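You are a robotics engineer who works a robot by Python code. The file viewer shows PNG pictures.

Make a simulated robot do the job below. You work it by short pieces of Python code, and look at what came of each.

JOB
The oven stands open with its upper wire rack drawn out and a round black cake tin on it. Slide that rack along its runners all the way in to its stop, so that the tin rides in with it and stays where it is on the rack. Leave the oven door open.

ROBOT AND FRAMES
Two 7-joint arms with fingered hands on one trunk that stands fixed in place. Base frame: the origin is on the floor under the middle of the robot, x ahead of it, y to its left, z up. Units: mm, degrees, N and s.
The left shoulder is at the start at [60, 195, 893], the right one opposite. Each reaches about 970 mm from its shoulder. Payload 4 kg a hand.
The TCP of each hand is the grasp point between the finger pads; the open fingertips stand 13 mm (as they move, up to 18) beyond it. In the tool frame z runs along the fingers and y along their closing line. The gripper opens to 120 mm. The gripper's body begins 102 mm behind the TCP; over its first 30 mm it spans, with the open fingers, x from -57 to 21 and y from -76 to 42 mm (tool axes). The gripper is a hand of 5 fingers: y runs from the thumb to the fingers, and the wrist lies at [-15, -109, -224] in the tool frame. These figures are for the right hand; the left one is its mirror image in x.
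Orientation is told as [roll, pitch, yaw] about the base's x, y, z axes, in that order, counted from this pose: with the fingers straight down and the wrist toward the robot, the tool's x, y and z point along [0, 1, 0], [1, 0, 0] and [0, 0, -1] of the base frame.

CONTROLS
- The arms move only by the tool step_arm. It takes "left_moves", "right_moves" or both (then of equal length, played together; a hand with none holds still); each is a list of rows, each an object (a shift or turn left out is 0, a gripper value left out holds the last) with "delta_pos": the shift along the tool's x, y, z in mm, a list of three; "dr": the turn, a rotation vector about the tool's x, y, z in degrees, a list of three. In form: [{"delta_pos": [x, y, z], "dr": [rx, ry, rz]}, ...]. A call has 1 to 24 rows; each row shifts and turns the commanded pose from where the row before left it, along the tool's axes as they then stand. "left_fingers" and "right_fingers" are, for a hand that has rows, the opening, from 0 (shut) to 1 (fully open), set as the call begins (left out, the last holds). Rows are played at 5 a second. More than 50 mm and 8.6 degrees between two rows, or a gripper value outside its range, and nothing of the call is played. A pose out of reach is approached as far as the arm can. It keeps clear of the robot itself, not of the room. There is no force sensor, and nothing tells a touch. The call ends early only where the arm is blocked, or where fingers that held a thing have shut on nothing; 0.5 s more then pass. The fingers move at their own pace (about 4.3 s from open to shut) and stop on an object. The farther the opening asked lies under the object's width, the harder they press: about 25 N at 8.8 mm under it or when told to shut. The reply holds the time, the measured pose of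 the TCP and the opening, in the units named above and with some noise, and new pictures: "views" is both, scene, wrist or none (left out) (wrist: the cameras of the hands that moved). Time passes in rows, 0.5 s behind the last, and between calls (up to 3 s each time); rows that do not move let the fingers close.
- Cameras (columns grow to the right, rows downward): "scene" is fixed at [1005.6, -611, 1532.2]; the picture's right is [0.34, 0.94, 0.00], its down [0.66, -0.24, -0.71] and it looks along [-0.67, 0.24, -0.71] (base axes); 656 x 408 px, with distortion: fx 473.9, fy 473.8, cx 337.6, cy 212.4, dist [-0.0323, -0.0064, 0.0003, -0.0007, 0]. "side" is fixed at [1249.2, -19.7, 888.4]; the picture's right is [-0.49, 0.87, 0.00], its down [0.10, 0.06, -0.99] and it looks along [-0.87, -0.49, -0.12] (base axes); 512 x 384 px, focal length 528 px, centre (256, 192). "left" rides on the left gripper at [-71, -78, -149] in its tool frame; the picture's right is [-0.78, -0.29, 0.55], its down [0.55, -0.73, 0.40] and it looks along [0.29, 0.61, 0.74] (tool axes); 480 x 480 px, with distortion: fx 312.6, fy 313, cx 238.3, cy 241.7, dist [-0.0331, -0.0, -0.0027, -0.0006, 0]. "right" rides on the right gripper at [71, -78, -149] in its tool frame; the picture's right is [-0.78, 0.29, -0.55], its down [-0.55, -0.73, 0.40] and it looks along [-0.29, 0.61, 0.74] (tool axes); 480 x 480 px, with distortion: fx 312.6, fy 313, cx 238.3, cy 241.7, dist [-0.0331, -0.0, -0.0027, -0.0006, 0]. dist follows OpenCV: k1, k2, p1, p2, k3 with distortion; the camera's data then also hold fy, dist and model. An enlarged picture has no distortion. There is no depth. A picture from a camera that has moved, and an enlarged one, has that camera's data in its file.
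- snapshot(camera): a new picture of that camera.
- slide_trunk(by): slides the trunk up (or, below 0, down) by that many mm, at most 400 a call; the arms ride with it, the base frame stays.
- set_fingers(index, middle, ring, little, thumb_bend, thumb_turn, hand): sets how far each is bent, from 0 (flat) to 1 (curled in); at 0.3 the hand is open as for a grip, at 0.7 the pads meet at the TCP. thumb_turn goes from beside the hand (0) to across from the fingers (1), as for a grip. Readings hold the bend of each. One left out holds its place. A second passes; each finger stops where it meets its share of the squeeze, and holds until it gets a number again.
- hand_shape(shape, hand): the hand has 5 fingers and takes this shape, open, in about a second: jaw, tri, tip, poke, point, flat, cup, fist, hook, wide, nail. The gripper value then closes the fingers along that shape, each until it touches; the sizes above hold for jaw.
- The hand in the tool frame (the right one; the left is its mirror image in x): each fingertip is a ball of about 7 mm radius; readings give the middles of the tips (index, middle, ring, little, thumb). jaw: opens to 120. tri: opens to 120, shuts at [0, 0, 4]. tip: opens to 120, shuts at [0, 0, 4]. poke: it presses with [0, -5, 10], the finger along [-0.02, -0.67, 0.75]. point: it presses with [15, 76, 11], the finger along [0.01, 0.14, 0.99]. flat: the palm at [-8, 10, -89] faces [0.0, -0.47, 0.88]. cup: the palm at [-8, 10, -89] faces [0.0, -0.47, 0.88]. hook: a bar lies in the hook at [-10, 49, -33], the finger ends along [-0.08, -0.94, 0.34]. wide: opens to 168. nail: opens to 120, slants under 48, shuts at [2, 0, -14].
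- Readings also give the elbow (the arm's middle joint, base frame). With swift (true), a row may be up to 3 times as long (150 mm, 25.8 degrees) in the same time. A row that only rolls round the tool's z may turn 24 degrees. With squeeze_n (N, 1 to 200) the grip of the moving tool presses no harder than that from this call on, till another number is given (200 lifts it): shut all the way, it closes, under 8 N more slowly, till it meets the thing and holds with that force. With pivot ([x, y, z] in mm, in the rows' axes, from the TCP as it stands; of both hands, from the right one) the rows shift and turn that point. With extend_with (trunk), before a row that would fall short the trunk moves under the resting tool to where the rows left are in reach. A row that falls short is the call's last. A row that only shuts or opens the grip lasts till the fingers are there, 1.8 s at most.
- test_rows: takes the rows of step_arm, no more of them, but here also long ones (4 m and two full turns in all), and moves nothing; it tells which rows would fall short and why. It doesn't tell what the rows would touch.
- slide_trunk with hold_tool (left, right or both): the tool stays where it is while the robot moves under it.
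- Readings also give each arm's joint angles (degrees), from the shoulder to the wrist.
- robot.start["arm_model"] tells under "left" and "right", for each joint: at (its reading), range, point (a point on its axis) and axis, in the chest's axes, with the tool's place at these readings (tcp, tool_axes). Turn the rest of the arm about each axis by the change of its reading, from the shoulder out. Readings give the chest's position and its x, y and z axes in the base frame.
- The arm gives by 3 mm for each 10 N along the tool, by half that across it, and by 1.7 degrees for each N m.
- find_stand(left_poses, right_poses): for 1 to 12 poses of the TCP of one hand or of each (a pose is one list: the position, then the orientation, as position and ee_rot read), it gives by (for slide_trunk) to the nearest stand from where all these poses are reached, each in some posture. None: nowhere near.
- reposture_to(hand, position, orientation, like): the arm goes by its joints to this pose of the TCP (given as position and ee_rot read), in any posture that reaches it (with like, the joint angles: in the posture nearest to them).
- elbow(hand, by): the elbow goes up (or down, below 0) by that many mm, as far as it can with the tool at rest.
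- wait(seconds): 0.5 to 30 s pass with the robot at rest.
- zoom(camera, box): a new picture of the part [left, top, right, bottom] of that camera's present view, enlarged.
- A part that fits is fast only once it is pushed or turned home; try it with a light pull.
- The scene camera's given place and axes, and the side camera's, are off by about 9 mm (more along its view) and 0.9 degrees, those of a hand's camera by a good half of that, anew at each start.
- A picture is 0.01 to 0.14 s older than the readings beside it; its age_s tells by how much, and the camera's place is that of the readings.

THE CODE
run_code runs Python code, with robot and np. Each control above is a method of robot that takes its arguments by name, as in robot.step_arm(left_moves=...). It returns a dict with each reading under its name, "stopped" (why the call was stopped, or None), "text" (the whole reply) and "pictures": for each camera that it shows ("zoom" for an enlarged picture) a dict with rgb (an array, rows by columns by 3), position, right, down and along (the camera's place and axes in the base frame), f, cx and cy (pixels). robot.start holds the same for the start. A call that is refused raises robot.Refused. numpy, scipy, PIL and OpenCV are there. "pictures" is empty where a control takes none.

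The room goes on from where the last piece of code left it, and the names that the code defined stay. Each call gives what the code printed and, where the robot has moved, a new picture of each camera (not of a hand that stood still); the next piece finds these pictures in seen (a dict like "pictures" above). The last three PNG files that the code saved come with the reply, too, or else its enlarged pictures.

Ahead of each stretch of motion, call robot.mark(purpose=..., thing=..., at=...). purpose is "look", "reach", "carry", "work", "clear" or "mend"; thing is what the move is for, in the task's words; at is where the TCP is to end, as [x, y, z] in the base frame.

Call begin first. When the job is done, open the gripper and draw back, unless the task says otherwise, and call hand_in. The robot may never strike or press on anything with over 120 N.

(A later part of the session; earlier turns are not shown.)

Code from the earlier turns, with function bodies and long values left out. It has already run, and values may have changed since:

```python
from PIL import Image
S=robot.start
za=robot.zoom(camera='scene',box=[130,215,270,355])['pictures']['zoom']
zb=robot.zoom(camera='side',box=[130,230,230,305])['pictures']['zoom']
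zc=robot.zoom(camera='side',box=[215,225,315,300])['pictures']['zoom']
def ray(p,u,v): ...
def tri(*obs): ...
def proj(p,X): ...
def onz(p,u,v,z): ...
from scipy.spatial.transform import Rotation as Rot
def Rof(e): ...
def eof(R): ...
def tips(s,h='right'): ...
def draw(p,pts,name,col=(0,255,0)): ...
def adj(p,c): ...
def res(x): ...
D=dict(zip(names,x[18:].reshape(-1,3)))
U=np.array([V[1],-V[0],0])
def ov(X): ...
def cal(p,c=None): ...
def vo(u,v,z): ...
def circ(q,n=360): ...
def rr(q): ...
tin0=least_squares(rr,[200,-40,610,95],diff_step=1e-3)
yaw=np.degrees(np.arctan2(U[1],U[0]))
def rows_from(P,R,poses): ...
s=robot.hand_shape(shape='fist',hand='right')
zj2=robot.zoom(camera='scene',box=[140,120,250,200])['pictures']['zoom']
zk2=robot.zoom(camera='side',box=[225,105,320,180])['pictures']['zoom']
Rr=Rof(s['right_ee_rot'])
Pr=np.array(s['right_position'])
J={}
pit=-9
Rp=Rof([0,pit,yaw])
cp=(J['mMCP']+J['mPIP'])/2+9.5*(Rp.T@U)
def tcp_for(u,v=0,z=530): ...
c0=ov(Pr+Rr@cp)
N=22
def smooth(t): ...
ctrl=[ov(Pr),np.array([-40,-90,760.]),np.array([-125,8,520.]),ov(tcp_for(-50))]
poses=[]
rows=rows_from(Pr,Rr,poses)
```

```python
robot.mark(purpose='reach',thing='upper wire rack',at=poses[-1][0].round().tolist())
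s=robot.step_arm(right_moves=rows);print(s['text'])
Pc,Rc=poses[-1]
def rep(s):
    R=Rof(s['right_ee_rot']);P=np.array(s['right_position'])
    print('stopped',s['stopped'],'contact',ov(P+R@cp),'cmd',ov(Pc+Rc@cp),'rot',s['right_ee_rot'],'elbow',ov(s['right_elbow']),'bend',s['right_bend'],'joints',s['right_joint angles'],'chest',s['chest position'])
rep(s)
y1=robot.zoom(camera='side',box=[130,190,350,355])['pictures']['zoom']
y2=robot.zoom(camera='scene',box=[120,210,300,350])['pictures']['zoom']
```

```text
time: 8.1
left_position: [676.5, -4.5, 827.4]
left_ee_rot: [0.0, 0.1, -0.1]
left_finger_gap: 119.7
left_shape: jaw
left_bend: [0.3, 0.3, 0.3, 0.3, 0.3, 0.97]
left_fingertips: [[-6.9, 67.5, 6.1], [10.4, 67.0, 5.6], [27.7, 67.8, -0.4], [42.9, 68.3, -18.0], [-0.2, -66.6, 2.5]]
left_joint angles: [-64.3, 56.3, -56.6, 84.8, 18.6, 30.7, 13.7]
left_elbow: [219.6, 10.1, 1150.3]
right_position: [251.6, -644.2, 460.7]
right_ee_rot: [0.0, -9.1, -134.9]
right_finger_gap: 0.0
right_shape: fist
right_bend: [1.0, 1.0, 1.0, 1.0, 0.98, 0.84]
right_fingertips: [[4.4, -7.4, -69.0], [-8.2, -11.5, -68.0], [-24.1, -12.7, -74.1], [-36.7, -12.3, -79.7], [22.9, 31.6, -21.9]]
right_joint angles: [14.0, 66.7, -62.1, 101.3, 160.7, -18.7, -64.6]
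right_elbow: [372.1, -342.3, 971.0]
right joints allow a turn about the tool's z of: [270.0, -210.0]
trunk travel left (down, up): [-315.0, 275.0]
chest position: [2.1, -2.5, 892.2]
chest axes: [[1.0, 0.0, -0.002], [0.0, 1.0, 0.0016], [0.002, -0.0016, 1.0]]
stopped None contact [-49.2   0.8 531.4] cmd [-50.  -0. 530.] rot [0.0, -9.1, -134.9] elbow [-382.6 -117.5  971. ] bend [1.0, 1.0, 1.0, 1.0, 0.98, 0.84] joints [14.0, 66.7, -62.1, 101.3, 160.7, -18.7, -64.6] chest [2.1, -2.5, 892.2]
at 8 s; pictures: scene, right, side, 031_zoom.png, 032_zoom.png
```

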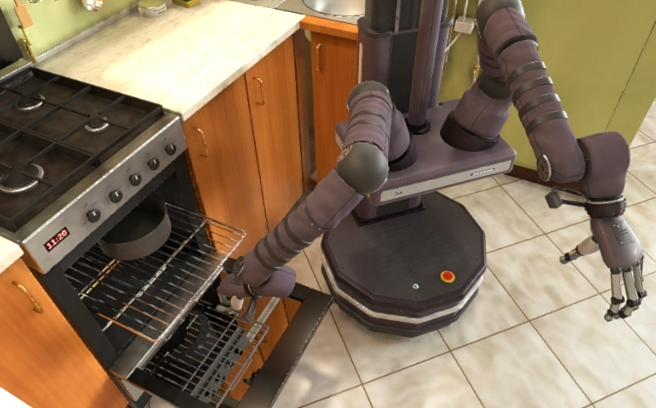

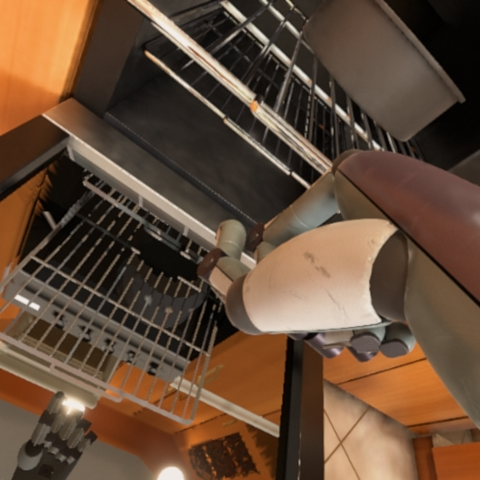

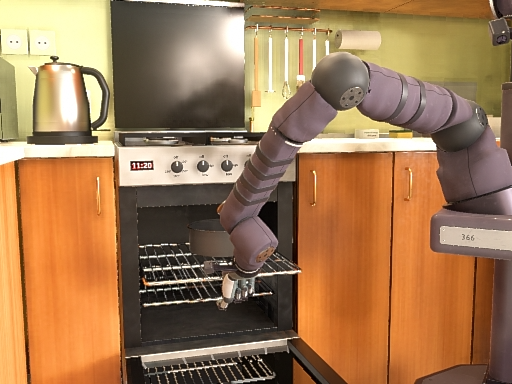

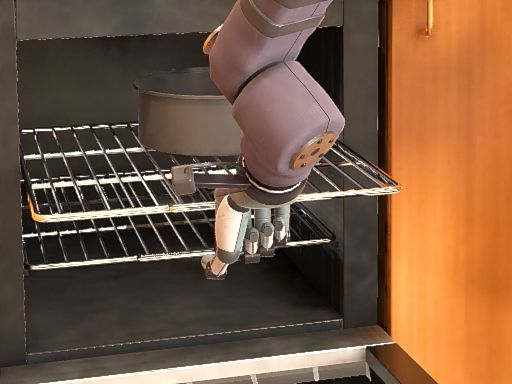

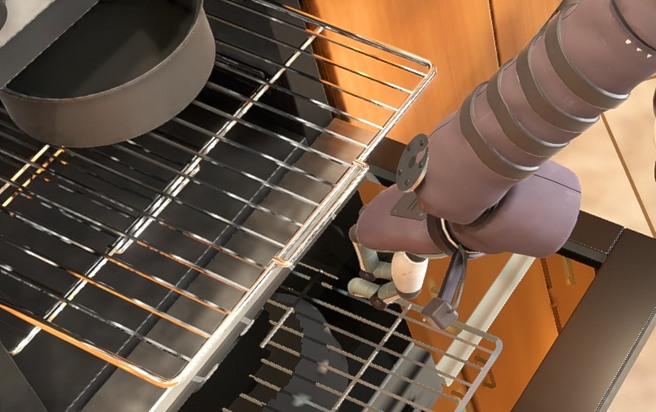

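```python
y1['cam']='side';y2['cam']='scene'
X,e=tri((cal(y1),210,40),(cal(y2),412,162));print('wrist disc',ov(X),e)
X,e=tri((cal(y1),183,180),(cal(y2),440,315));print('hand cam',ov(X),e, ov(seen['right']['position']))
pr0=seen['right']
print('HA from hand cam+scene',*(lambda t:(ov(t[0]),t[1]))(tri((pr0,257,104),(cal(za),304,245))))
print('lHA',*(lambda t:(ov(t[0]),t[1]))(tri((pr0,226,119),(cal(za),147,238))))
pts=[D['HA'],D['HB'],D['A'],D['lHA'],D['lHB'],D['lA'],D['oBL'],vo(-13,55,530)]+circ(tin0.x,30)
draw(pr0,pts,'a.png')
def push_poses(u0,u1,N): return [(tcp_for(u0+(u1-u0)*smooth(i/N)),Rp) for i in range(1,N+1)]
print(robot.test_rows(right_moves=rows_from(Pc,Rc,push_poses(-50,260,24)))['text'])
am=S['arm_model']['right']
def fk(q,s):
    R=np.eye(3);t=np.zeros(3);pts=[];axs=[]
    for a,p,ax,qq in zip(am['at'],am['point'],am['axis'],q):
        p=np.array(p);ax=np.array(ax);pts.append(R@p+t);axs.append(R@ax)
        Rj=Rot.from_rotvec(ax/np.linalg.norm(ax)*np.radians(qq-a)).as_matrix()
        t=t+R@(p-Rj@p);R=R@Rj
    c=np.array(s['chest position']);A=np.array(s['chest axes']).T
    return [A@p+c for p in pts],A@(R@np.array(am['tcp'])+t)+c,A@R@np.array(am['tool_axes']).T,axs
pp,tc,Rt,axs=fk(s['right_joint angles'],s)
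print([ov(p) for p in pp],tc,eof(Rt))
y3=robot.zoom(camera='right',box=[200,0,480,240])['pictures']['zoom']
Image.fromarray(y3['rgb']).save('b.png')
```

```text
wrist disc [-165.1   45.5  731.7] [5.8, 5.8]
hand cam [-199.3   83.8  611.9] [0.7, 0.7] [-185.    81.5  596.2]
HA from hand cam+scene [  0.7  62.2 530.1] [2.7, 2.7]
lHA [227.1  62.3 404.3] [1.9, 1.9]
every row is in reach
right fingertips at the last pose, as now bent (base frame): [[50.0, -852.0, 528.0], [42.0, -840.0, 527.0], [34.0, -828.0, 532.0], [25.0, -819.0, 537.0], [31.0, -898.0, 488.0]]
[array([-307.6, -481.6,  736.4]), array([-267.3, -441.4,  892.5]), array([-308. , -349. ,  923.6]), array([-383.2, -115.5,  969.3]), array([-327.2,  -47. ,  889.3]), array([-227. ,   -5.3,  665.1]), array([-176.7,   -5.5,  616.5])] [ 252.02591028 -642.99712792  461.2021632 ] [-9.79628334e-04 -9.00529152e+00 -1.34938815e+02]
at 8 s; pictures: scene, side, a.png, b.png
```

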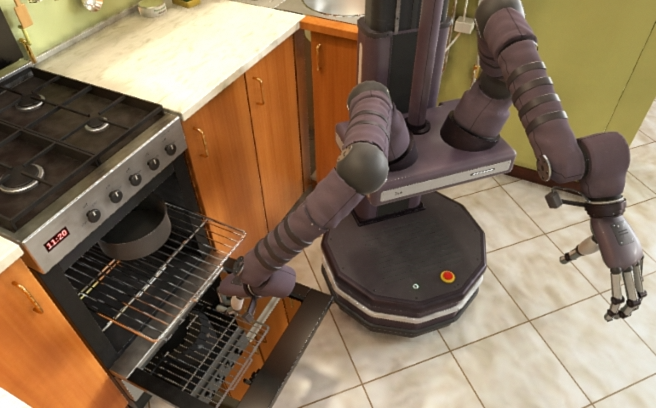

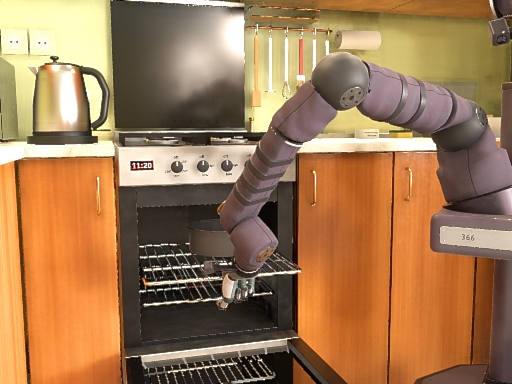

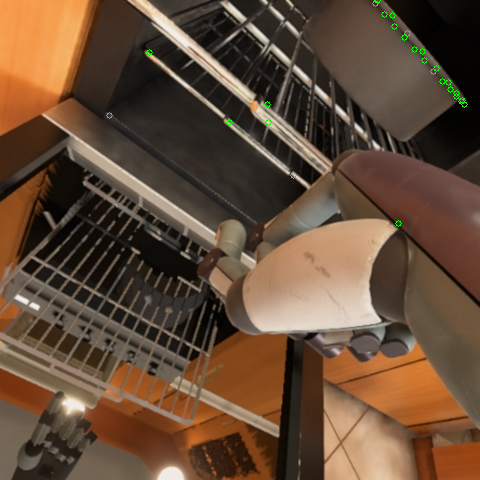

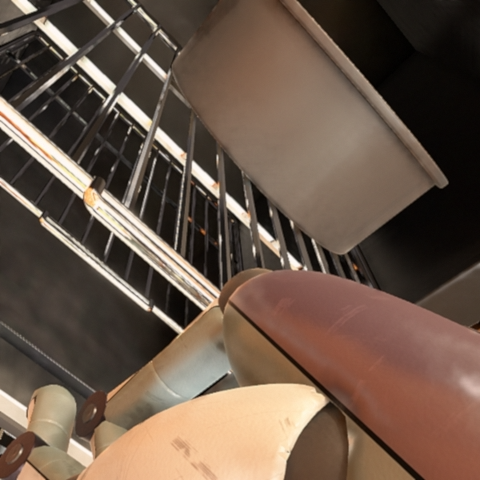

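```python
robot.mark(purpose='work',thing='upper wire rack',at=tcp_for(195,0,529).round().tolist())
def push(u0,u1,N,z0=529,z1=529,views='none'):
    global Pc,Rc
    ps=[(tcp_for(u0+(u1-u0)*smooth(i/N),0,z0+(z1-z0)*smooth(i/N)),Rp) for i in range(1,N+1)]
    s=robot.step_arm(right_moves=rows_from(Pc,Rc,ps),views=views)
    Pc,Rc=ps[-1];rep(s);return s
def cu(s): return ov(np.array(s['right_position'])+Rof(s['right_ee_rot'])@cp)
s=push(-50,-5,7,z0=530)
if s['stopped'] is None and cu(s)[0]>-8.5:
    s=push(-5,195,20)
y1=robot.zoom(camera='side',box=[110,150,330,315])['pictures']['zoom'];y1['cam']='side'
y2=robot.zoom(camera='scene',box=[50,170,250,340])['pictures']['zoom'];y2['cam']='scene'
```

```text
stopped None contact [ -6.8   0.7 530.1] cmd [ -5.  -0. 529.] rot [-0.1, -9.1, -135.0] elbow [-331.3 -105.4  976.6] bend [1.0, 1.0, 1.0, 1.0, 0.98, 0.84] joints [22.3, 62.7, -56.8, 97.3, 145.0, -19.7, -55.2] chest [2.8, -1.8, 892.1]
stopped None contact [192.4  -0.6 529.8] cmd [195.  -0. 529.] rot [0.0, -9.3, -135.0] elbow [-171.5 -109.1  954.5] bend [1.0, 1.0, 1.0, 1.0, 0.98, 0.84] joints [52.7, 58.6, -47.1, 79.4, 139.2, -15.6, -69.3] chest [2.4, -2.2, 892.5]
at 14 s; pictures: scene, right, side, 039_zoom.png, 040_zoom.png
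```

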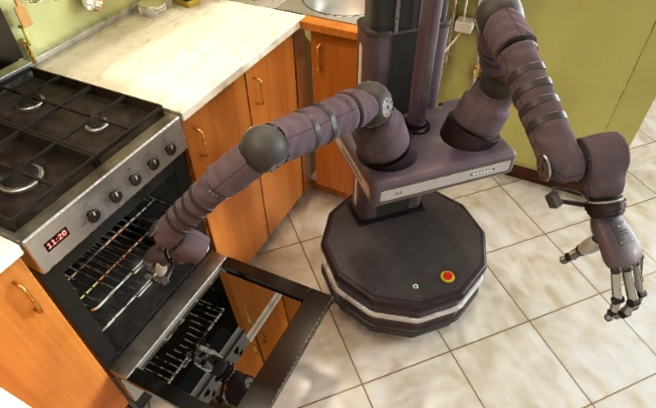

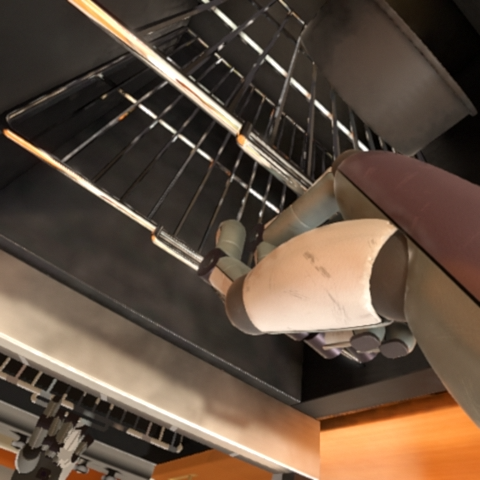

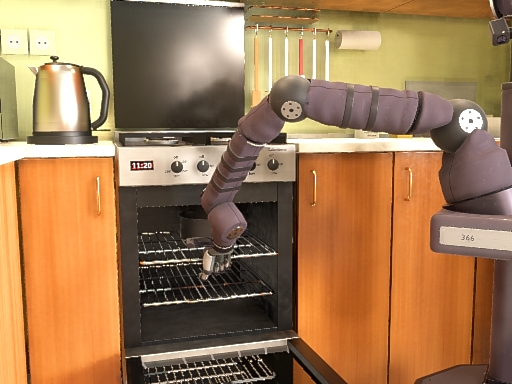

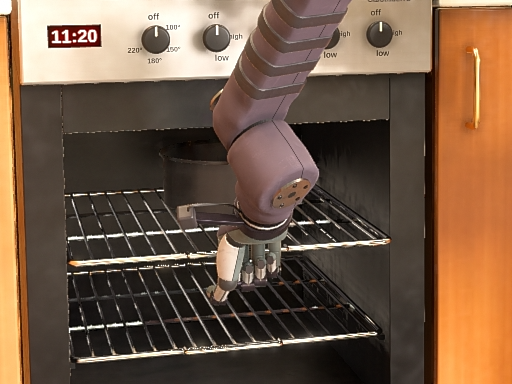

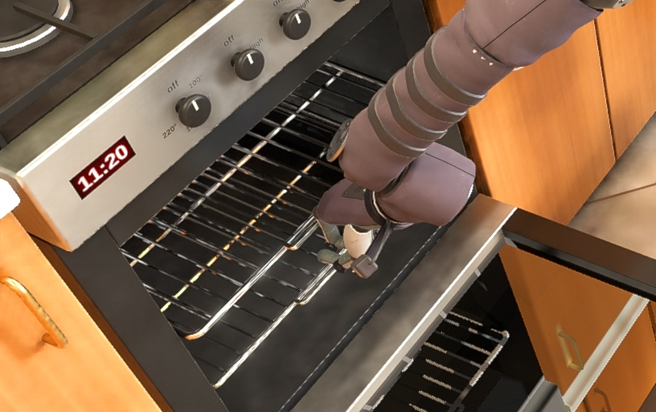

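```python
pr1=seen['right']
def T(n,*o): X,e=tri(*o);print(n,ov(X),e)
T('upper A',(cal(y1),72,264),(cal(y2),195,338))
T('lower A',(cal(y1),75,362),(cal(y2),216,386),(pr1,3,131))
T('upper H base',(cal(y2),286,245),(pr1,247,130))
T('lower H base',(cal(y2),296,301),(pr1,160,229))
T('upper H front',(cal(y2),293,249),(pr1,241,142))
T('lower H front',(cal(y2),302,305),(pr1,154,239))
T('disc',(cal(y1),215,103),(cal(y2),337,141))
for uv in [(220,313),(260,271)]: print('upper wire',ov(onz(cal(y2),*uv,530)))
for uv in [(240,360),(280,318)]: print('lower wire',ov(onz(cal(y2),*uv,401)))
q=tin0.x+[192.4+16,0,0,0]
draw(pr1,circ(q,30),'a.png');draw(cal(y1),circ(q,30),'b.png')
```

```text
upper A [206.  193.8 527.6] [0.5, 0.5]
lower A [236.7 191.5 400.2] [1.7, 4.4, 3.0]
upper H base [201.8  61.8 531.8] [2.5, 2.5]
lower H base [231.7  63.4 409.3] [1.8, 1.8]
upper H front [192.4  61.6 529.6] [2.4, 2.4]
lower H front [223.7  63.1 405.3] [2.1, 2.1]
disc [ 81.7  38.4 729.6] [6.8, 6.8]
upper wire [203.7 159.1 530. ]
upper wire [205.   98.4 530. ]
lower wire [241.2 151.  401. ]
lower wire [240.4  86.1 401. ]
at 14 s; pictures: a.png, b.png
```

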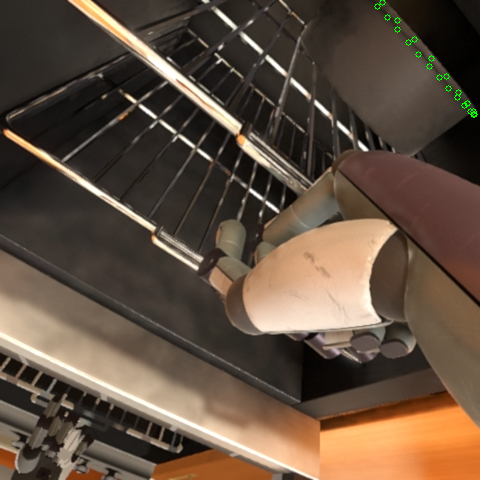

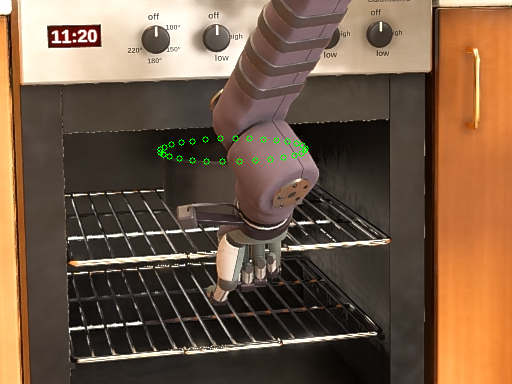

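```python
robot.mark(purpose='work',thing='upper wire rack',at=tcp_for(238,0,529).round().tolist())
s=push(195,238,10)
y1=robot.zoom(camera='side',box=[110,150,330,315])['pictures']['zoom'];y1['cam']='side'
y2=robot.zoom(camera='scene',box=[50,170,250,340])['pictures']['zoom'];y2['cam']='scene'
```

```text
stopped None contact [229.7   0.6 530.7] cmd [238.  -0. 529.] rot [0.4, -10.6, -135.4] elbow [-144.4 -116.9  942. ] bend [1.0, 1.0, 1.0, 1.0, 0.98, 0.84] joints [58.5, 59.4, -44.7, 73.7, 139.2, -16.3, -71.8] chest [2.7, -1.5, 892.5]
at 17 s; pictures: scene, right, side, 043_zoom.png, 044_zoom.png
```

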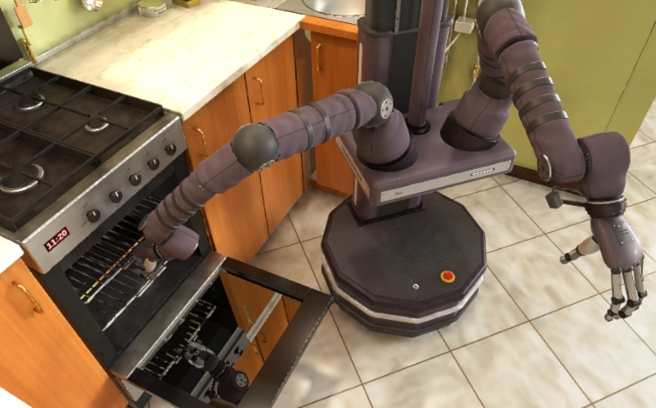

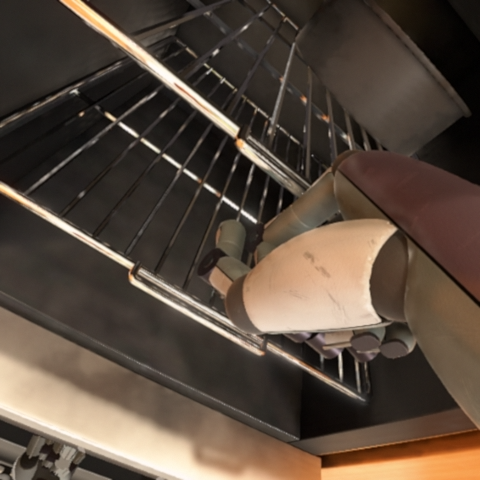

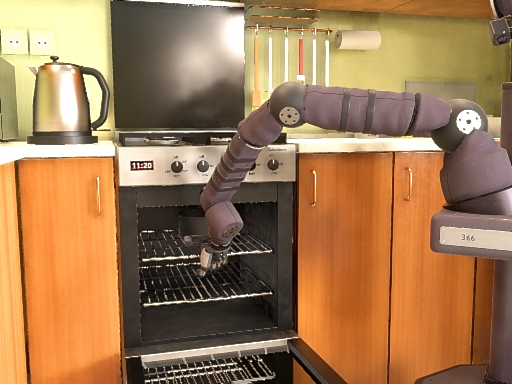

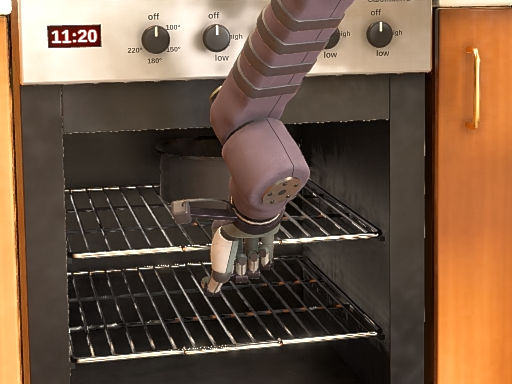

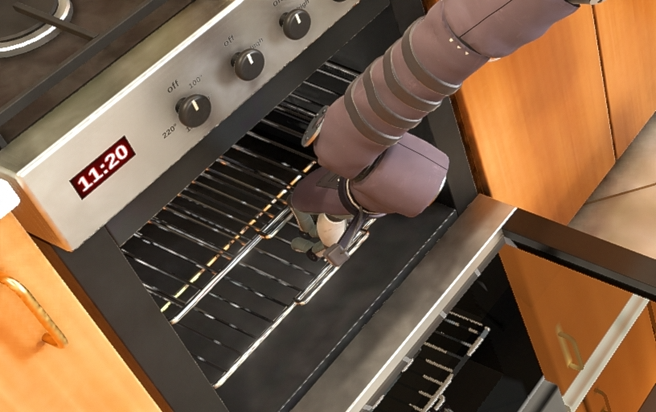

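```python
us=[ov(onz(cal(y2),*uv,530))[0] for uv in [(200,297),(240,256)]];print('upper wire',us,'lower 240.8')
assert min(us)>237
goal=tcp_for(50,0,580)
robot.mark(purpose='clear',thing='upper wire rack',at=goal.round().tolist())
N=12;ps=[]
for i in range(1,N+1):
    t=smooth(i/N);ps.append((tcp_for(238+(50-238)*t,0,529+51*max(0,(t-0.15)/0.85)**2),Rp))
s=robot.step_arm(right_moves=rows_from(Pc,Rc,ps));Pc,Rc=ps[-1];rep(s)
if s['stopped'] is None:
    s=robot.hand_shape(shape='jaw',hand='right');print(s['right_finger_gap'],s['right_bend'])
y1=robot.zoom(camera='side',box=[110,150,330,315])['pictures']['zoom'];y1['cam']='side'
y2=robot.zoom(camera='scene',box=[50,170,250,340])['pictures']['zoom'];y2['cam']='scene'
q=tin0.x+[240,0,0,0]
draw(cal(y1),circ(q,20),'a.png');draw(cal(y2),[vo(240.8,v,z) for v in(-150,-100,100,150) for z in (530,401)],'b.png')
```

```text
upper wire [np.float64(238.9), np.float64(240.3)] lower 240.8
stopped None contact [ 48.2   0.8 581.4] cmd [ 50.   0. 580.] rot [0.0, -9.1, -135.0] elbow [-271.4 -115.3 1023.9] bend [1.0, 1.0, 1.0, 1.0, 0.98, 0.84] joints [29.6, 51.3, -52.3, 97.2, 131.6, -22.2, -54.4] chest [2.6, -2.0, 892.5]
106.4 [0.34, 0.38, 0.35, 0.38, 0.27, 0.97]
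at 21 s; pictures: scene, right, side, a.png, b.png
```

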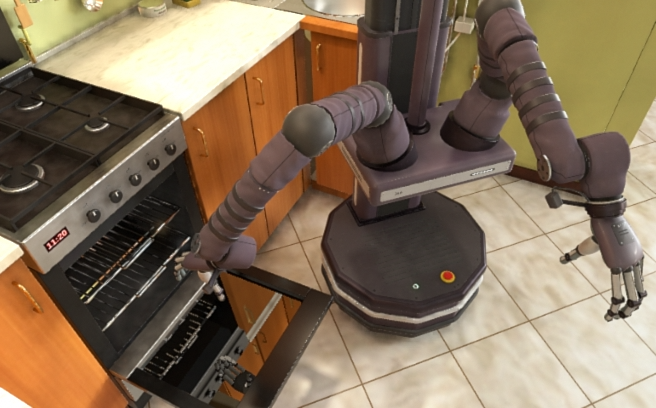

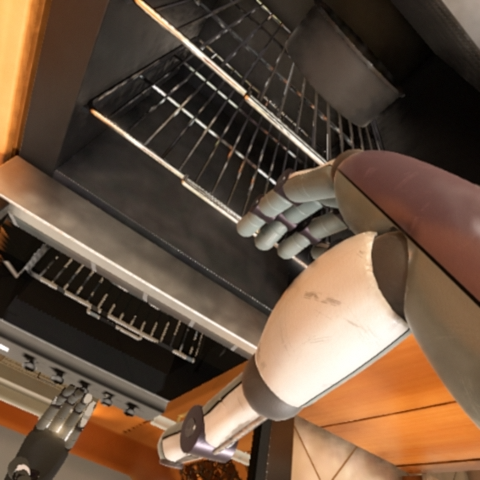

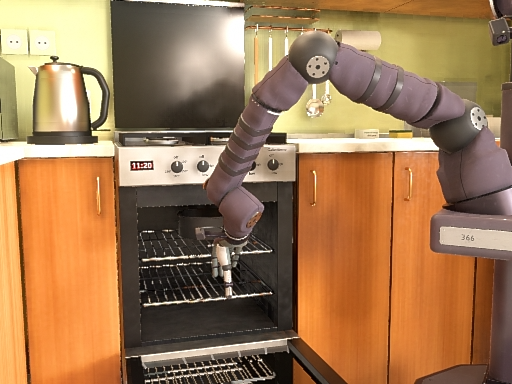

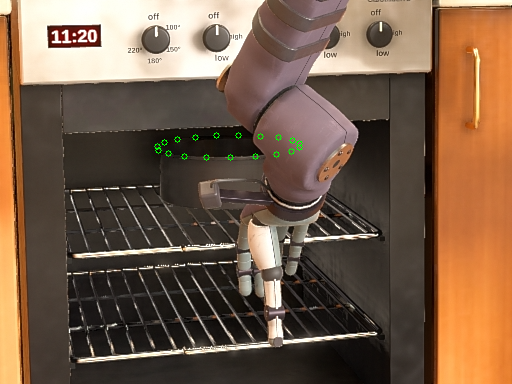

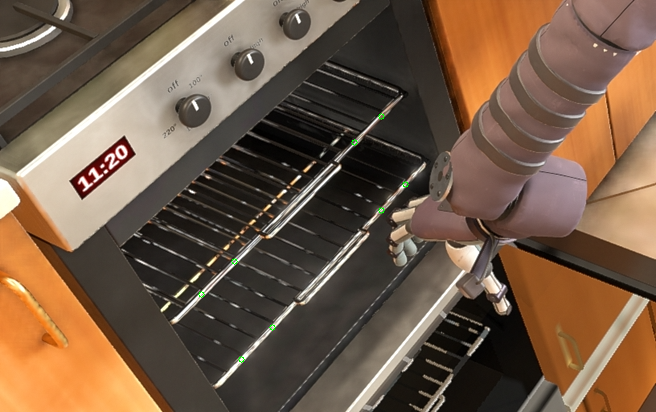

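Request:
hand_in()

```text
Handed in.
```

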